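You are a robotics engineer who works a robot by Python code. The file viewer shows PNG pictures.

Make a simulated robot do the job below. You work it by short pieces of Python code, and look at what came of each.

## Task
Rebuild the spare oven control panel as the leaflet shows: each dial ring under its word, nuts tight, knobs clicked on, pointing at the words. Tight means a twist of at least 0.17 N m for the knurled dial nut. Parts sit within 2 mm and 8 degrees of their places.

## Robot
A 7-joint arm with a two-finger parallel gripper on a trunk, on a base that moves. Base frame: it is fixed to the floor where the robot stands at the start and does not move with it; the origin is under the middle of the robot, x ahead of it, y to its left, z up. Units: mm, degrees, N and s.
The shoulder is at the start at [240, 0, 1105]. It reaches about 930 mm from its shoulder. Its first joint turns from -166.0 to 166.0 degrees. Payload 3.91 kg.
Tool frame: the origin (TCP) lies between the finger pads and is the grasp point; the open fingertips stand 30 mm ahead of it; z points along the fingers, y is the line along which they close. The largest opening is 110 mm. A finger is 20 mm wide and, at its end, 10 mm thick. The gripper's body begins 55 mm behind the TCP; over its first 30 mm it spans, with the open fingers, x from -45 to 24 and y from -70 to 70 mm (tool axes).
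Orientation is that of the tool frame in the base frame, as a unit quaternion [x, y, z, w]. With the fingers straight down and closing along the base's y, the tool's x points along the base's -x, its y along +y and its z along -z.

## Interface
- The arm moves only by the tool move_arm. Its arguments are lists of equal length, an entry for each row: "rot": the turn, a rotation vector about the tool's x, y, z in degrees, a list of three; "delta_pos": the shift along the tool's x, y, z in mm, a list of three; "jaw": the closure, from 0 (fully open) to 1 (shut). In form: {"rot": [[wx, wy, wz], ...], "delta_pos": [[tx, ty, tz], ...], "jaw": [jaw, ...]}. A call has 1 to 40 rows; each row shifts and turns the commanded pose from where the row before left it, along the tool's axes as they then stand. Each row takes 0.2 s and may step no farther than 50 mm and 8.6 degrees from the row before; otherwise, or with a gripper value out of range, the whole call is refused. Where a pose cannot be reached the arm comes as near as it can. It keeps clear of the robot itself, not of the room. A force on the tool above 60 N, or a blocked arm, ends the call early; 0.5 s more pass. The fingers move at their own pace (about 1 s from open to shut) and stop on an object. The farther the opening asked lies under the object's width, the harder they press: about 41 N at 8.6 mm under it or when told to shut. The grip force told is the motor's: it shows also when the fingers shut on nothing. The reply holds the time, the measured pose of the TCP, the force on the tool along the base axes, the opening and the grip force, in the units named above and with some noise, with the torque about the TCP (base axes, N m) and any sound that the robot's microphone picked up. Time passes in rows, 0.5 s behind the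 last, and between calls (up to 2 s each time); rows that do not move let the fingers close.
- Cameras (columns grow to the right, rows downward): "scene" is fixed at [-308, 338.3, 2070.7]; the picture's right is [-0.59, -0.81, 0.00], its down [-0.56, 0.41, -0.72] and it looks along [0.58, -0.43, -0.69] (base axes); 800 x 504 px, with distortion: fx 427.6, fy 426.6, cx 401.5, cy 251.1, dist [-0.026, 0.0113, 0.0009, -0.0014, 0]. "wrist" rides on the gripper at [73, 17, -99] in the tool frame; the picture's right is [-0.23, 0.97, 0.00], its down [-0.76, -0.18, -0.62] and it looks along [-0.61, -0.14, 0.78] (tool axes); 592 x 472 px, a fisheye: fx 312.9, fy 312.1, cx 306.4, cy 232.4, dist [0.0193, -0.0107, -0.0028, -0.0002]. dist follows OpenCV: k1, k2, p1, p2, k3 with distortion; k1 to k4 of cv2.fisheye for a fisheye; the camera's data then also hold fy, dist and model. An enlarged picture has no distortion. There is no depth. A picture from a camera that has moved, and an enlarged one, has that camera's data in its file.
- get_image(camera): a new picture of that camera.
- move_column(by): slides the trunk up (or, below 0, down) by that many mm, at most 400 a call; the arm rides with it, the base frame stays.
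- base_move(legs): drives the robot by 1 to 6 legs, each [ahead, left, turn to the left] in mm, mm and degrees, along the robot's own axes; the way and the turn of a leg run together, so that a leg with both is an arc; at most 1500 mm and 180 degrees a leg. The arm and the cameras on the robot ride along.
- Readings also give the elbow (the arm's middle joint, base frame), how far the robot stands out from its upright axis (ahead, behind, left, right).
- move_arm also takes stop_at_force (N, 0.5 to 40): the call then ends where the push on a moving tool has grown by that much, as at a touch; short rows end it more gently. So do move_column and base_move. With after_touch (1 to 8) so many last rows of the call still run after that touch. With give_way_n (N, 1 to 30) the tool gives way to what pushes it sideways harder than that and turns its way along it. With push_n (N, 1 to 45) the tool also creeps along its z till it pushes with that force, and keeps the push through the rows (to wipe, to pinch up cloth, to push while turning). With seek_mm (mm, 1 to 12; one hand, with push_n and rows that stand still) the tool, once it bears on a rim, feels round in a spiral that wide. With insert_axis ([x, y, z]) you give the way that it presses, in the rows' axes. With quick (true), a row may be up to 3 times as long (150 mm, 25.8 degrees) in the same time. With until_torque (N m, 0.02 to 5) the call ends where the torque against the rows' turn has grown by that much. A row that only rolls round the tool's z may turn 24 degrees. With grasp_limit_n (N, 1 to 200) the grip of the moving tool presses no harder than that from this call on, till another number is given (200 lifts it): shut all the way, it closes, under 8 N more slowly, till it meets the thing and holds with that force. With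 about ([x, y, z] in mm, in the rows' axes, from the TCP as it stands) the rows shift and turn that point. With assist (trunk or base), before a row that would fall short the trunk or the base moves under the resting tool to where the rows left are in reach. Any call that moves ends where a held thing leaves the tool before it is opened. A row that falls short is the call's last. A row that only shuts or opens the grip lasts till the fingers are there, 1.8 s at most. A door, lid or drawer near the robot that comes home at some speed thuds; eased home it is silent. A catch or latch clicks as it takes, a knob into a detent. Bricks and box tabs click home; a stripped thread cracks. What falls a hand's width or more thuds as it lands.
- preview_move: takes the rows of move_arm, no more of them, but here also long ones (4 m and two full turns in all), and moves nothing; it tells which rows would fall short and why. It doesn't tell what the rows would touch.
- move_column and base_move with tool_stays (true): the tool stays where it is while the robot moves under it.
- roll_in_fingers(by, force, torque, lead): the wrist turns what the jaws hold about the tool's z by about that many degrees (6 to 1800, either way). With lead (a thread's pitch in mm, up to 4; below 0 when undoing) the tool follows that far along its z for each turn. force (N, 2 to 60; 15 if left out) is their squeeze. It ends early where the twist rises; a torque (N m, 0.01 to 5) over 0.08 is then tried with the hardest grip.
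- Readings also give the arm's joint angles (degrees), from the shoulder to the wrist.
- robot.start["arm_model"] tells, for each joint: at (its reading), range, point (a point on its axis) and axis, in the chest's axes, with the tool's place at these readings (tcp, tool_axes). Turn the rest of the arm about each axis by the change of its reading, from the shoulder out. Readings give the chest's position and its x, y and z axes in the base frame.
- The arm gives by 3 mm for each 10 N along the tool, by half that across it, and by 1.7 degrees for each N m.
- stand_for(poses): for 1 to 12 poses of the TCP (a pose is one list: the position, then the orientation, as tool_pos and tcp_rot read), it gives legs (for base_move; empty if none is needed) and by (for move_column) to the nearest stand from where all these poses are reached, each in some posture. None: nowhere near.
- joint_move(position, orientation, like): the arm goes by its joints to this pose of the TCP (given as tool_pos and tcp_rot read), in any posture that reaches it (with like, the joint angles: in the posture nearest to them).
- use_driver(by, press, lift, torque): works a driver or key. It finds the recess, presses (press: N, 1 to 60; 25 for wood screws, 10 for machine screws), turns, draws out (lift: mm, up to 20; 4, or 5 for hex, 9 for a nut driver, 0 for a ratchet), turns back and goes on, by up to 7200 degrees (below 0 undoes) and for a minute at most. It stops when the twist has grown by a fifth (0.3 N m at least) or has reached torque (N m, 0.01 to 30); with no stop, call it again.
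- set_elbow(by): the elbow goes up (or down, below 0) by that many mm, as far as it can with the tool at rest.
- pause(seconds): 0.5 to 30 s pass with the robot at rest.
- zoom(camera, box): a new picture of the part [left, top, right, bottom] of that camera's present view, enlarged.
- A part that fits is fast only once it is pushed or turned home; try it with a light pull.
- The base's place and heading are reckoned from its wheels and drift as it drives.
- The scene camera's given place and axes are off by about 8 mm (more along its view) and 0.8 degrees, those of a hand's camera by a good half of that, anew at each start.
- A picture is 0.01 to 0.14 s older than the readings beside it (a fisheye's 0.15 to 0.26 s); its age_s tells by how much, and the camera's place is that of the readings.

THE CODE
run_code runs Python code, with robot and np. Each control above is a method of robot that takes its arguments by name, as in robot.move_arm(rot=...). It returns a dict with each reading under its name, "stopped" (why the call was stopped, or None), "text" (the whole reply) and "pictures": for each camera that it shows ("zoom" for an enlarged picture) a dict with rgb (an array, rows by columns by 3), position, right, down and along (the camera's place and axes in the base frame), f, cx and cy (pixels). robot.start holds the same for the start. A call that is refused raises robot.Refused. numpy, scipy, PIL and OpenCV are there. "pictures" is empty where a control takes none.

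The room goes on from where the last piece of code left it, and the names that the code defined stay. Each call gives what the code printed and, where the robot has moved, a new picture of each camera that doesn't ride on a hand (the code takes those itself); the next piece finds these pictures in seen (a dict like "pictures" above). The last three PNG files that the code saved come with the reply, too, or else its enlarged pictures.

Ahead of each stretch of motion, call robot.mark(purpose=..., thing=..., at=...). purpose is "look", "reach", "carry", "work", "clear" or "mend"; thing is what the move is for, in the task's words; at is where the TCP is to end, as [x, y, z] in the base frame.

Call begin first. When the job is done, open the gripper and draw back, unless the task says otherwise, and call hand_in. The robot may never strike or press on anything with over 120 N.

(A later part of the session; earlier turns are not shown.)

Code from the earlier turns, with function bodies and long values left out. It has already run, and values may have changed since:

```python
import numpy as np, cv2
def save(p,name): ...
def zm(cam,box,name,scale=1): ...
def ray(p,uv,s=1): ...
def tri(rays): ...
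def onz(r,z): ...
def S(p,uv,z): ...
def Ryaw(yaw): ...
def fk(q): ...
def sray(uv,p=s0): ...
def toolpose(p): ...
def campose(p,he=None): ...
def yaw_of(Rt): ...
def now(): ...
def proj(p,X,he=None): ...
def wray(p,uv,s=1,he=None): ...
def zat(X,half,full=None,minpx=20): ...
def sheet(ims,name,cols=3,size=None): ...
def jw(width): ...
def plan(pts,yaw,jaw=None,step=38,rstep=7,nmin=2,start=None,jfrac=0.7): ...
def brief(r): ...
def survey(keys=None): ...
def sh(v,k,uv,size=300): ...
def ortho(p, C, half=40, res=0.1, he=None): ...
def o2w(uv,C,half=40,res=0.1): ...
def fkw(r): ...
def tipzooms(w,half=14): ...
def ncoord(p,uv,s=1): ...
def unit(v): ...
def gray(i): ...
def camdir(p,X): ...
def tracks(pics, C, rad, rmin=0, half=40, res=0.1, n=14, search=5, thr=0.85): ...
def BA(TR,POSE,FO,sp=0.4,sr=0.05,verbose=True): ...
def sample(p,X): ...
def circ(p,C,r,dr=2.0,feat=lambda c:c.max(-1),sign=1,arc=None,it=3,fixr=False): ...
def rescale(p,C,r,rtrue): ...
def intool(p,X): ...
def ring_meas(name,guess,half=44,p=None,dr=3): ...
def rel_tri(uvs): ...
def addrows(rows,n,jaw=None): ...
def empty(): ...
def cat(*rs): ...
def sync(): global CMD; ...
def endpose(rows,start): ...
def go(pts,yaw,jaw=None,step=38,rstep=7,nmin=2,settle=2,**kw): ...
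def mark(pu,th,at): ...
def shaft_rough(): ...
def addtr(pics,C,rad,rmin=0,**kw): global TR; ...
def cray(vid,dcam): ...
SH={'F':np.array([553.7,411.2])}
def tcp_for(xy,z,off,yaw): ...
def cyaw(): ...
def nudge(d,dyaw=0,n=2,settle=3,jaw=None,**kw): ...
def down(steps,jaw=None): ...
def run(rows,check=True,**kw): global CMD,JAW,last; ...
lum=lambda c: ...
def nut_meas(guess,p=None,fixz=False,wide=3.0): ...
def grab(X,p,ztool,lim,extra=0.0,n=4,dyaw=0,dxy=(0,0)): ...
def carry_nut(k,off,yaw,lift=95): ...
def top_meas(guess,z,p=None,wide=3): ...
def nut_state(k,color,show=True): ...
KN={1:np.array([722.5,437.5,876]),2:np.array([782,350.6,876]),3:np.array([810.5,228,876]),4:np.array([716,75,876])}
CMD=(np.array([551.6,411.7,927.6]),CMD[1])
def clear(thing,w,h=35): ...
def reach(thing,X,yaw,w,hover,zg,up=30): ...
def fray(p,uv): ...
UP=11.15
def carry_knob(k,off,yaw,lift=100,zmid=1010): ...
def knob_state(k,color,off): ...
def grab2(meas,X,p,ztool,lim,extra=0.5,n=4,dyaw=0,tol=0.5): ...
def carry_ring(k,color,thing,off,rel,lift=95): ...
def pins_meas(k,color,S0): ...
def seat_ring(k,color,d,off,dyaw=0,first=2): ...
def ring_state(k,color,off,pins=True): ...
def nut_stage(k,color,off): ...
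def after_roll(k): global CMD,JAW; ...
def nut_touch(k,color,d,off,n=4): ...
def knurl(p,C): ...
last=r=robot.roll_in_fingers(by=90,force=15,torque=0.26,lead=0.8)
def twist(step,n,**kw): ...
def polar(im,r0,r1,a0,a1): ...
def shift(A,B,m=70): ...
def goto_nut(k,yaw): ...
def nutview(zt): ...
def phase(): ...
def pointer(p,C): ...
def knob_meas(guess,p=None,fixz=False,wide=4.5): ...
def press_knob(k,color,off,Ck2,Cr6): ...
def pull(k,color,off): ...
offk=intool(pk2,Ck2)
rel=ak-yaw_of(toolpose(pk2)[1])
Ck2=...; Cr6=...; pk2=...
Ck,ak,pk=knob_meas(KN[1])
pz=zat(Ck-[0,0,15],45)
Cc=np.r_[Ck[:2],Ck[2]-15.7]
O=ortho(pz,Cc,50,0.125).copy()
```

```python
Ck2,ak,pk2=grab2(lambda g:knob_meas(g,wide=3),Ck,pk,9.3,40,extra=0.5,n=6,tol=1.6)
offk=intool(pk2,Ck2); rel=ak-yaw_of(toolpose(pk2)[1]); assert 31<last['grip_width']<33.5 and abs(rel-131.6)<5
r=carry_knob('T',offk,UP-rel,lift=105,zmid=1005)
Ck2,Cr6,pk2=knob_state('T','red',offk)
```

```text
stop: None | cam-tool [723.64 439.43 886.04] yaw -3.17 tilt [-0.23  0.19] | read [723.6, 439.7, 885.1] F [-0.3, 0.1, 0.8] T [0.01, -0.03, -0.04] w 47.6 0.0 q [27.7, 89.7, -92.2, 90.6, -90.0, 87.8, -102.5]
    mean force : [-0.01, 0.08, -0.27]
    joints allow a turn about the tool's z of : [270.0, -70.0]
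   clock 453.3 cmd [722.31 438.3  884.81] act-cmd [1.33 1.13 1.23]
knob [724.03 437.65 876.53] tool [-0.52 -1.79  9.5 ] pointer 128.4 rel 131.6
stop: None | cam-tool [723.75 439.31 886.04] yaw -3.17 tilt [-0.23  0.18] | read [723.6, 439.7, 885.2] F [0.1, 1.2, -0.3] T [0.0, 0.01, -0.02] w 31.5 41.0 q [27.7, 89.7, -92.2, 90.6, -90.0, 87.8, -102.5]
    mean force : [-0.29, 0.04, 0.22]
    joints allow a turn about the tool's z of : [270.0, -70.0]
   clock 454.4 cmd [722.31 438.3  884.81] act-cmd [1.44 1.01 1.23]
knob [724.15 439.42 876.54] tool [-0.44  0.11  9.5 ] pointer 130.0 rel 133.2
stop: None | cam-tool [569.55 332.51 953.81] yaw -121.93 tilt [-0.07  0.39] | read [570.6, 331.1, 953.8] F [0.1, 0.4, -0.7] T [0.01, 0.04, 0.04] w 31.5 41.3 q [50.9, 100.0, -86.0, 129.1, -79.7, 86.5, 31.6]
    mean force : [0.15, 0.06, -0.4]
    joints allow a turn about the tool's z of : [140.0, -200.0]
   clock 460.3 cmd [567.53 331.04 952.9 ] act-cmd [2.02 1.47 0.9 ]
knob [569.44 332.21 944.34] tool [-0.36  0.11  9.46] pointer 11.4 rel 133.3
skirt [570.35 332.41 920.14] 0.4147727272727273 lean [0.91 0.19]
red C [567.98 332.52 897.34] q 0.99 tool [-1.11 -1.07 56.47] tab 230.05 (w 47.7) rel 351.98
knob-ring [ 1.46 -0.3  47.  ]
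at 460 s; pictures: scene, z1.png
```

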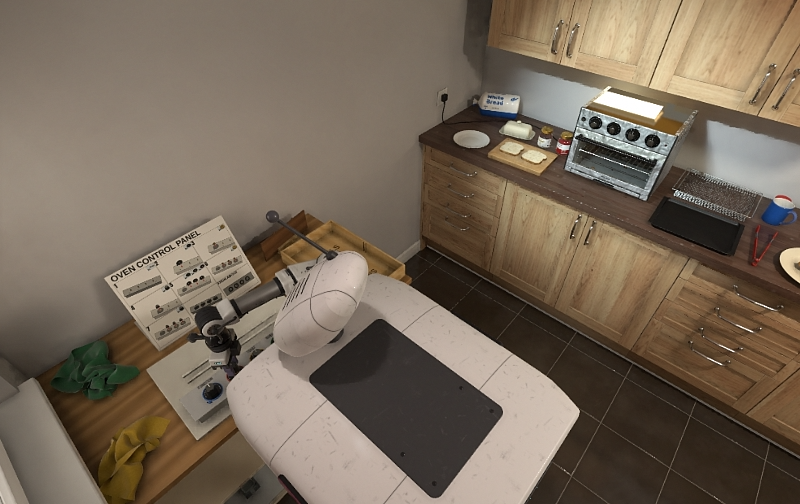

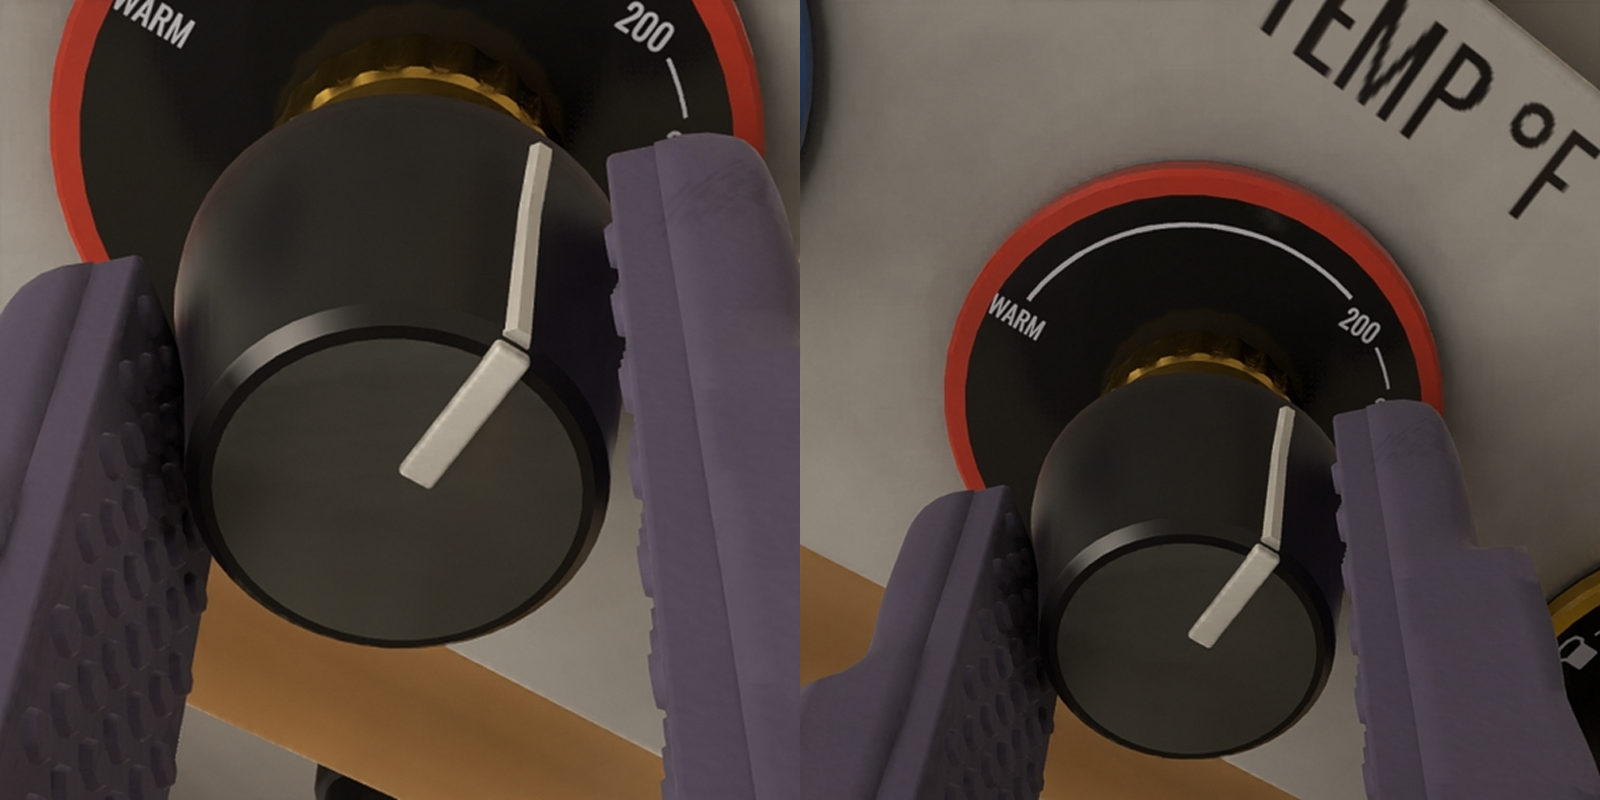

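```python
Ck2,Cr6,pk2=press_knob('T','red',offk,Ck2,Cr6)
if 'snap' in last['text'] and (Ck2-Cr6)[2]<26.8 and not last['stopped']: Ck2,Cr6,pk2=pull('T','red',offk)
```

```text
corr [-1.15 -0.24] down 21.10340003087081
stop: None | cam-tool [567.92 331.63 932.55] yaw -121.98 tilt [0.23 0.26] | read [568.4, 331.1, 931.9] F [1.7, -1.6, 11.0] T [-0.09, -0.05, 0.02] w 31.5 40.9 q [50.7, 98.7, -89.1, 129.7, -82.9, 84.9, 32.3]
    mean force : [1.77, -1.9, 10.94]
    joints allow a turn about the tool's z of : [140.0, -200.0]
    heard : snap
   clock 465.5 cmd [566.38 330.8  927.8 ] act-cmd [1.54 0.83 4.75]
knob [567.84 331.27 923.04] tool [-0.4   0.11  9.51] pointer 11.1 rel 133.1
skirt [567.64 331.21 898.84] 0.7277777777777777 lean [-0.19 -0.06]
red C [567.37 332.   897.29] q 0.57 tool [-0.19 -0.7  35.26] tab 317.90 (w 19.8) rel 79.88
knob-ring [ 0.47 -0.72 25.74]
stop: None | cam-tool [567.57 330.86 931.61] yaw -122.00 tilt [0.04 0.49] | read [568.3, 331.0, 931.9] F [0.9, 2.1, 0.4] T [0.06, -0.07, -0.03] w 31.5 40.8 q [50.9, 98.7, -89.0, 129.9, -82.7, 84.7, 32.2]
    mean force : [1.53, 2.69, 0.1]
    joints allow a turn about the tool's z of : [140.0, -200.0]
   clock 467.0 cmd [566.56 330.61 932.82] act-cmd [ 1.01  0.25 -1.21]
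knob [567.5  330.56 922.14] tool [-0.37  0.14  9.47] pointer 11.1 rel 133.1
skirt [567.26 330.53 897.94] 0.6944444444444444 lean [-0.24 -0.02]
red C [567.09 331.39 896.9 ] q 0.61 tool [-0.07 -0.55 34.72] tab 318.55 (w 20.5) rel 80.55
knob-ring [ 0.41 -0.84 25.24]
at 467 s; pictures: scene, z1.png
```

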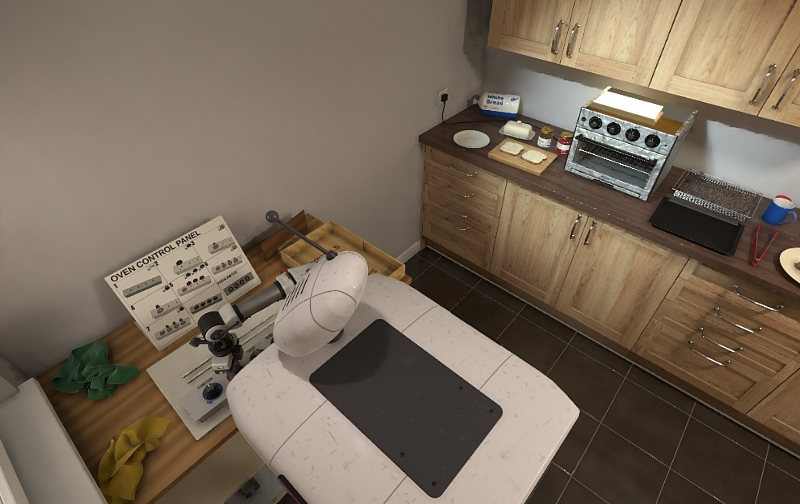

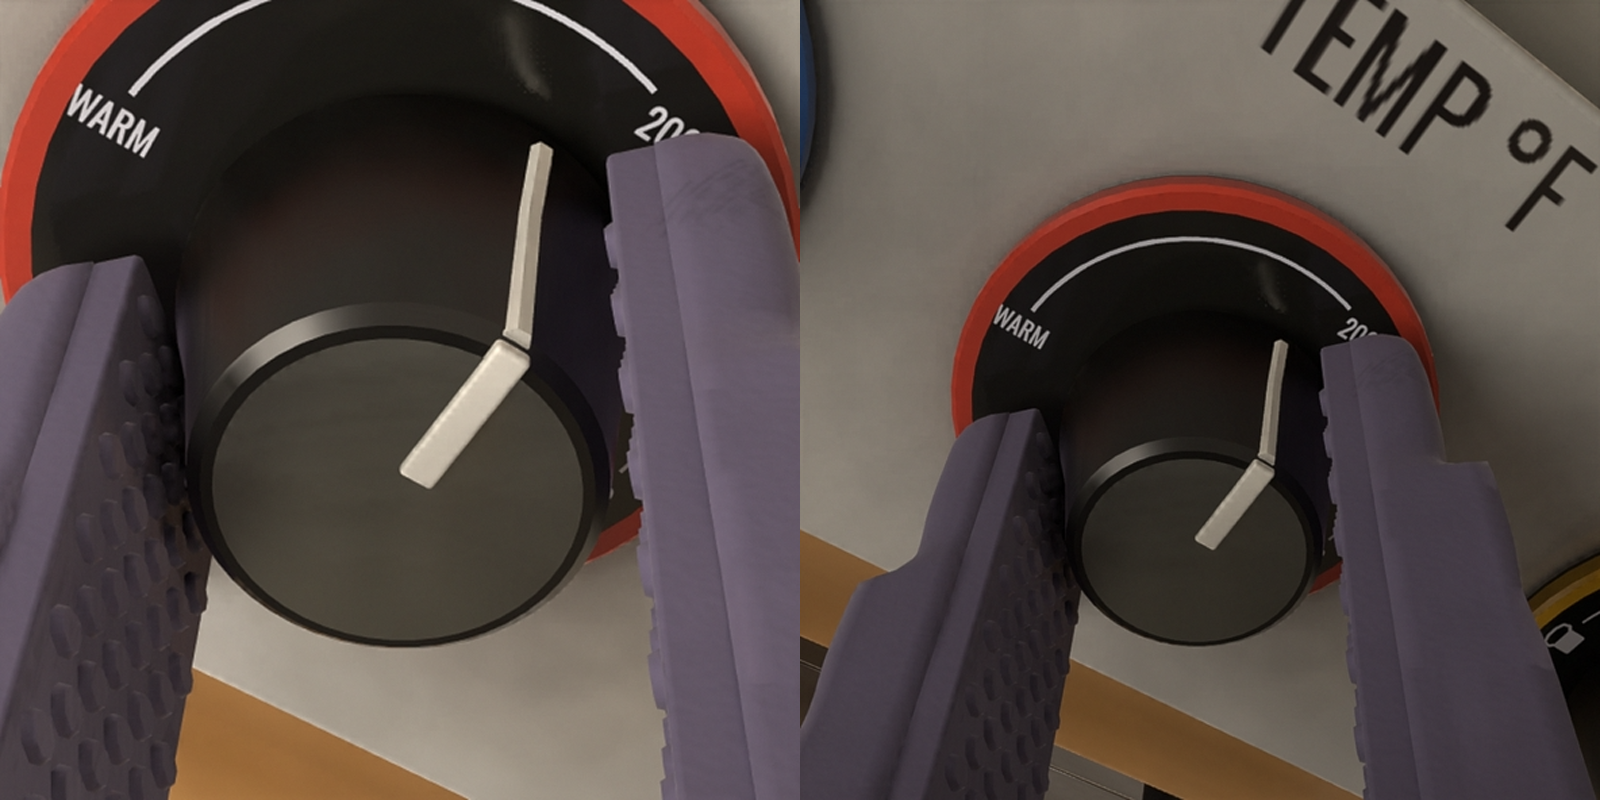

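```python
r=nudge([0.15,0.2,1.8],n=2,settle=3)
Ck2,Cr6,pk2=knob_state('T','red',offk)
```

```text
stop: None | cam-tool [567.61 330.86 931.64] yaw -122.01 tilt [0.01 0.49] | read [568.4, 331.0, 931.9] F [2.5, 2.7, -5.2] T [0.04, -0.09, -0.02] w 31.5 40.8 q [50.9, 98.8, -89.0, 129.9, -82.7, 84.7, 32.2]
    mean force : [2.08, 2.5, -4.98]
    joints allow a turn about the tool's z of : [140.0, -200.0]
   clock 468.1 cmd [566.71 330.81 934.62] act-cmd [ 0.9   0.05 -2.98]
knob [567.52 330.57 922.18] tool [-0.36  0.13  9.46] pointer 11.1 rel 133.1
skirt [567.28 330.54 897.98] 0.7222222222222222 lean [-0.24 -0.02]
red C [567.07 331.36 896.67] q 0.57 tool [-0.12 -0.57 34.98] tab 318.30 (w 20.0) rel 80.31
knob-ring [ 0.46 -0.79 25.51]
at 468 s; pictures: scene, z1.png
```

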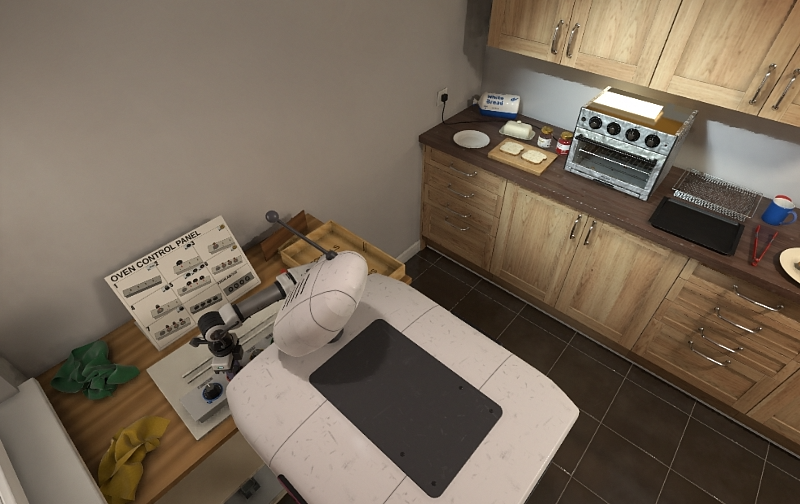

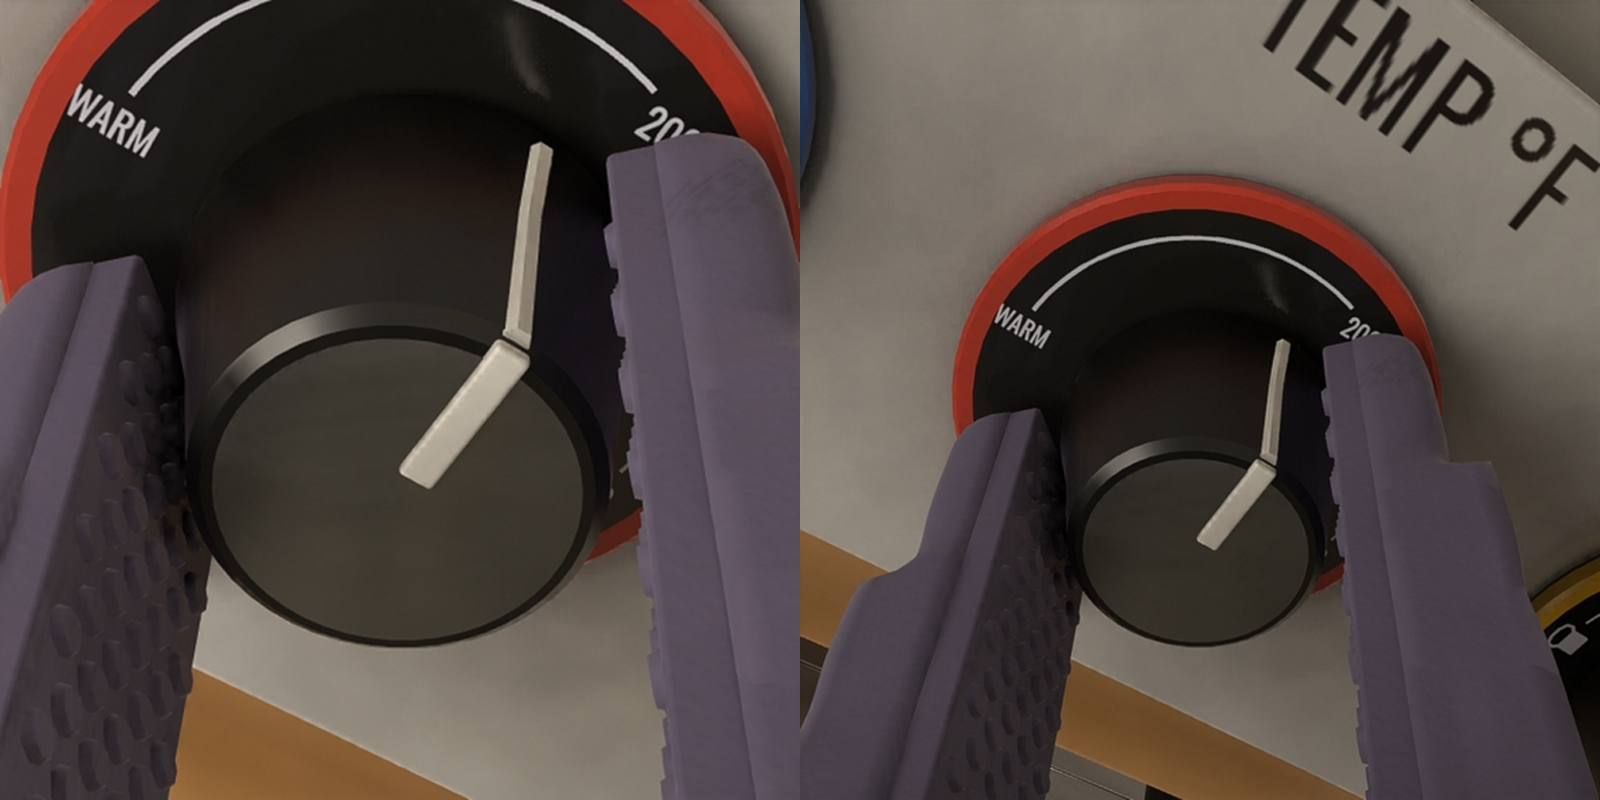

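```python
c=CMD[0]; tg=np.array([560,290,1075.]); mark('clear','knob',tg)
r0=cat(addrows(empty(),1,jw(52)),plan([c+[0,0,34]],cyaw(),jw(52),start=CMD))
r1=plan([c+[0,0,100],tg],-150,0.0,start=endpose(r0,CMD))
r=run(addrows(cat(r0,r1),3))
save(now()[2],'w.png'); ims=[]
for k,col in zip('FTOM',('blue','red','yellow','green')):
    p=zat(np.r_[SH[k],903],55); ims.append(ortho(p,np.r_[SH[k],896.5],55,0.2))
    Cr,tab,_=ring_meas(col,np.r_[SH[k],896.5],p=p); Ck,a,_=knob_meas(np.r_[SH[k],922.4],fixz=True)
sheet(ims,'z1.png',2)
```

```text
stop: None | cam-tool [ 562.87  289.8  1075.93] yaw -149.94 tilt [-0.08 -0.09] | read [562.9, 291.8, 1076.1] F [-0.2, -0.5, -0.1] T [-0.04, -0.03, -0.04] w 110.1 0.1 q [60.3, 110.5, -69.9, 126.2, -61.7, 93.1, 51.8]
    mean force : [-0.29, -0.39, 0.34]
    joints allow a turn about the tool's z of : [120.0, -230.0]
   clock 471.3 cmd [ 560.  290. 1075.] act-cmd [ 2.87 -0.2   0.93]
blue C [551.65 409.79 897.95] q 0.87 tool [  50.73 -109.6   177.8 ] tab 149.40 (w 19.4) rel 299.34
knob [551.8  410.42 922.4 ] tool [  51.13 -110.05  153.35] pointer 10.8 rel 160.7
red C [567.65 330.72 897.52] q 0.98 tool [ 24.98 -33.15 178.34] tab 174.30 (w 18.8) rel 324.24
knob [567.81 329.93 922.4 ] tool [ 24.67 -32.38 153.46] pointer 11.4 rel 161.3
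yellow C [584.13 248.9  897.23] q 0.98 tool [ -1.74  45.92 178.74] tab 207.50 (w 19.4) rel 357.44
knob [583.79 249.53 922.4 ] tool [ -1.76  45.22 153.56] pointer 11.1 rel 161.0
green C [599.94 169.77 897.02] q 0.91 tool [-27.69 122.33 179.05] tab 232.30 (w 19.6) rel 22.24
knob [599.76 169.2  922.4 ] tool [-28.18 122.75 153.67] pointer 11.0 rel 160.9
at 471 s; pictures: scene, w.png, z1.png
```

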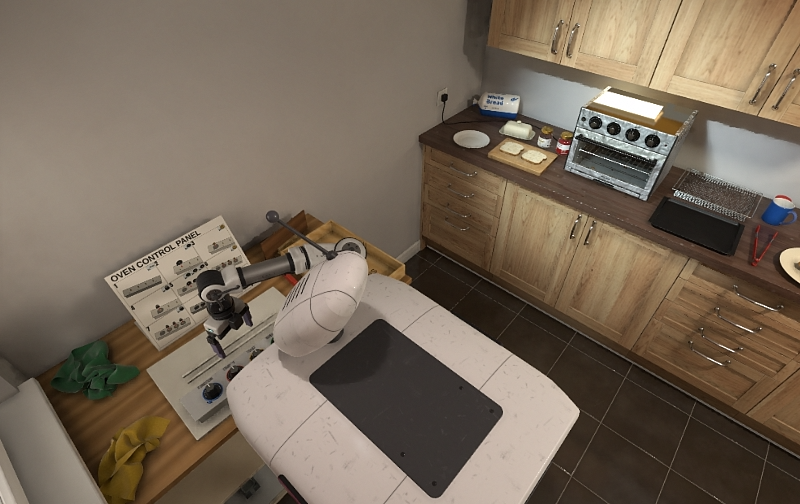

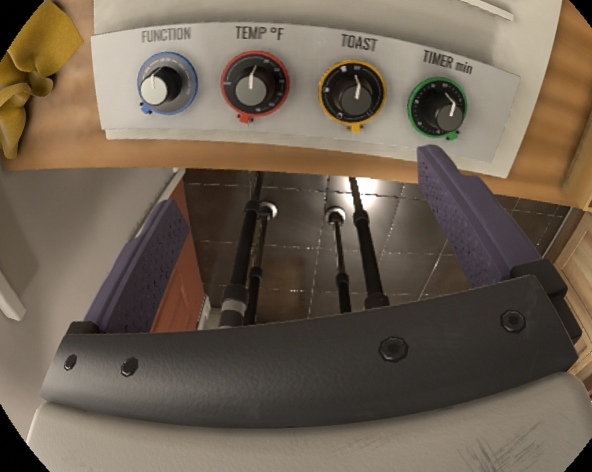

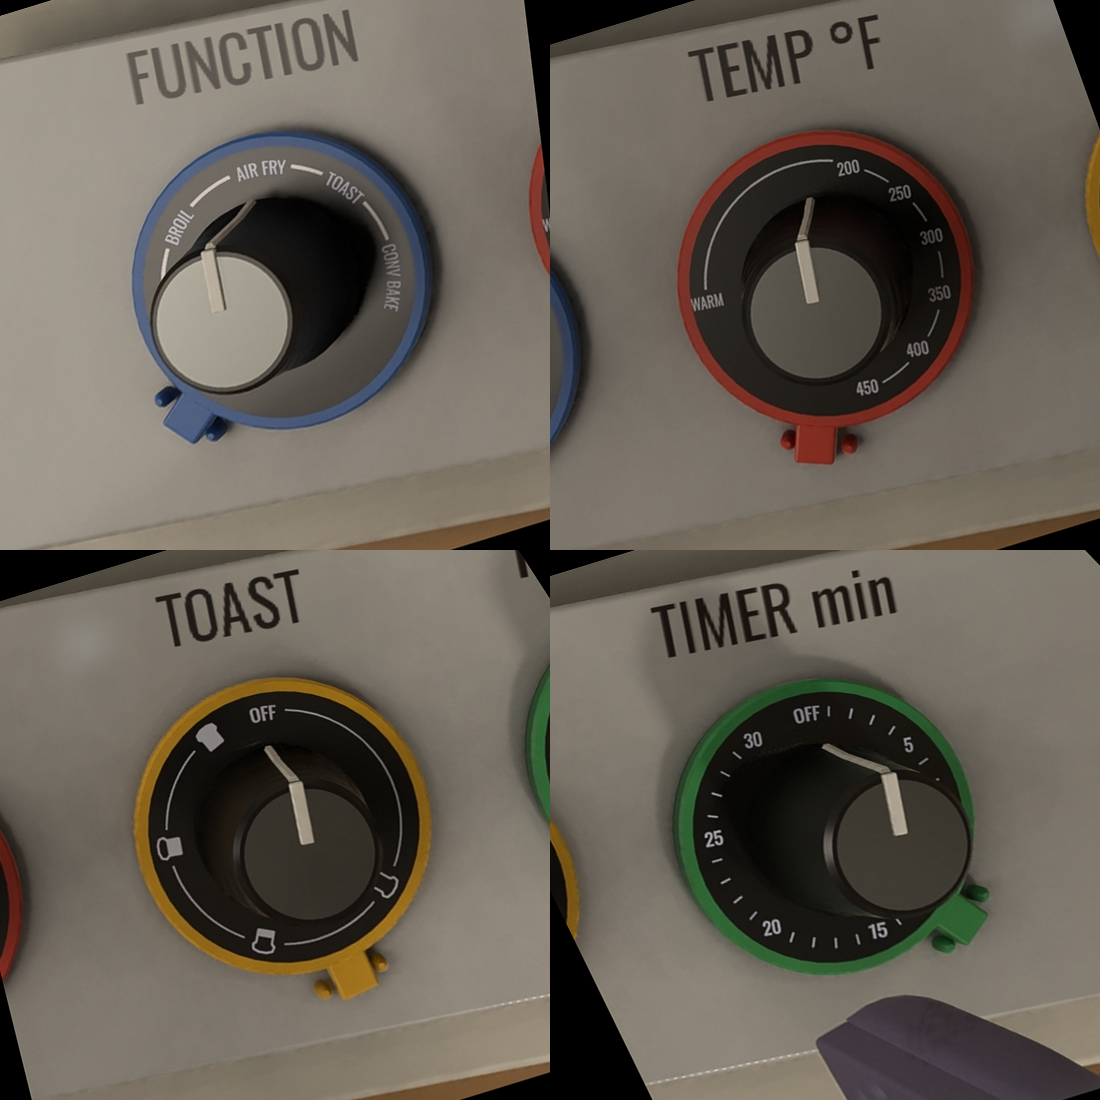

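Request:
hand_in()

```text
Handed in.
```

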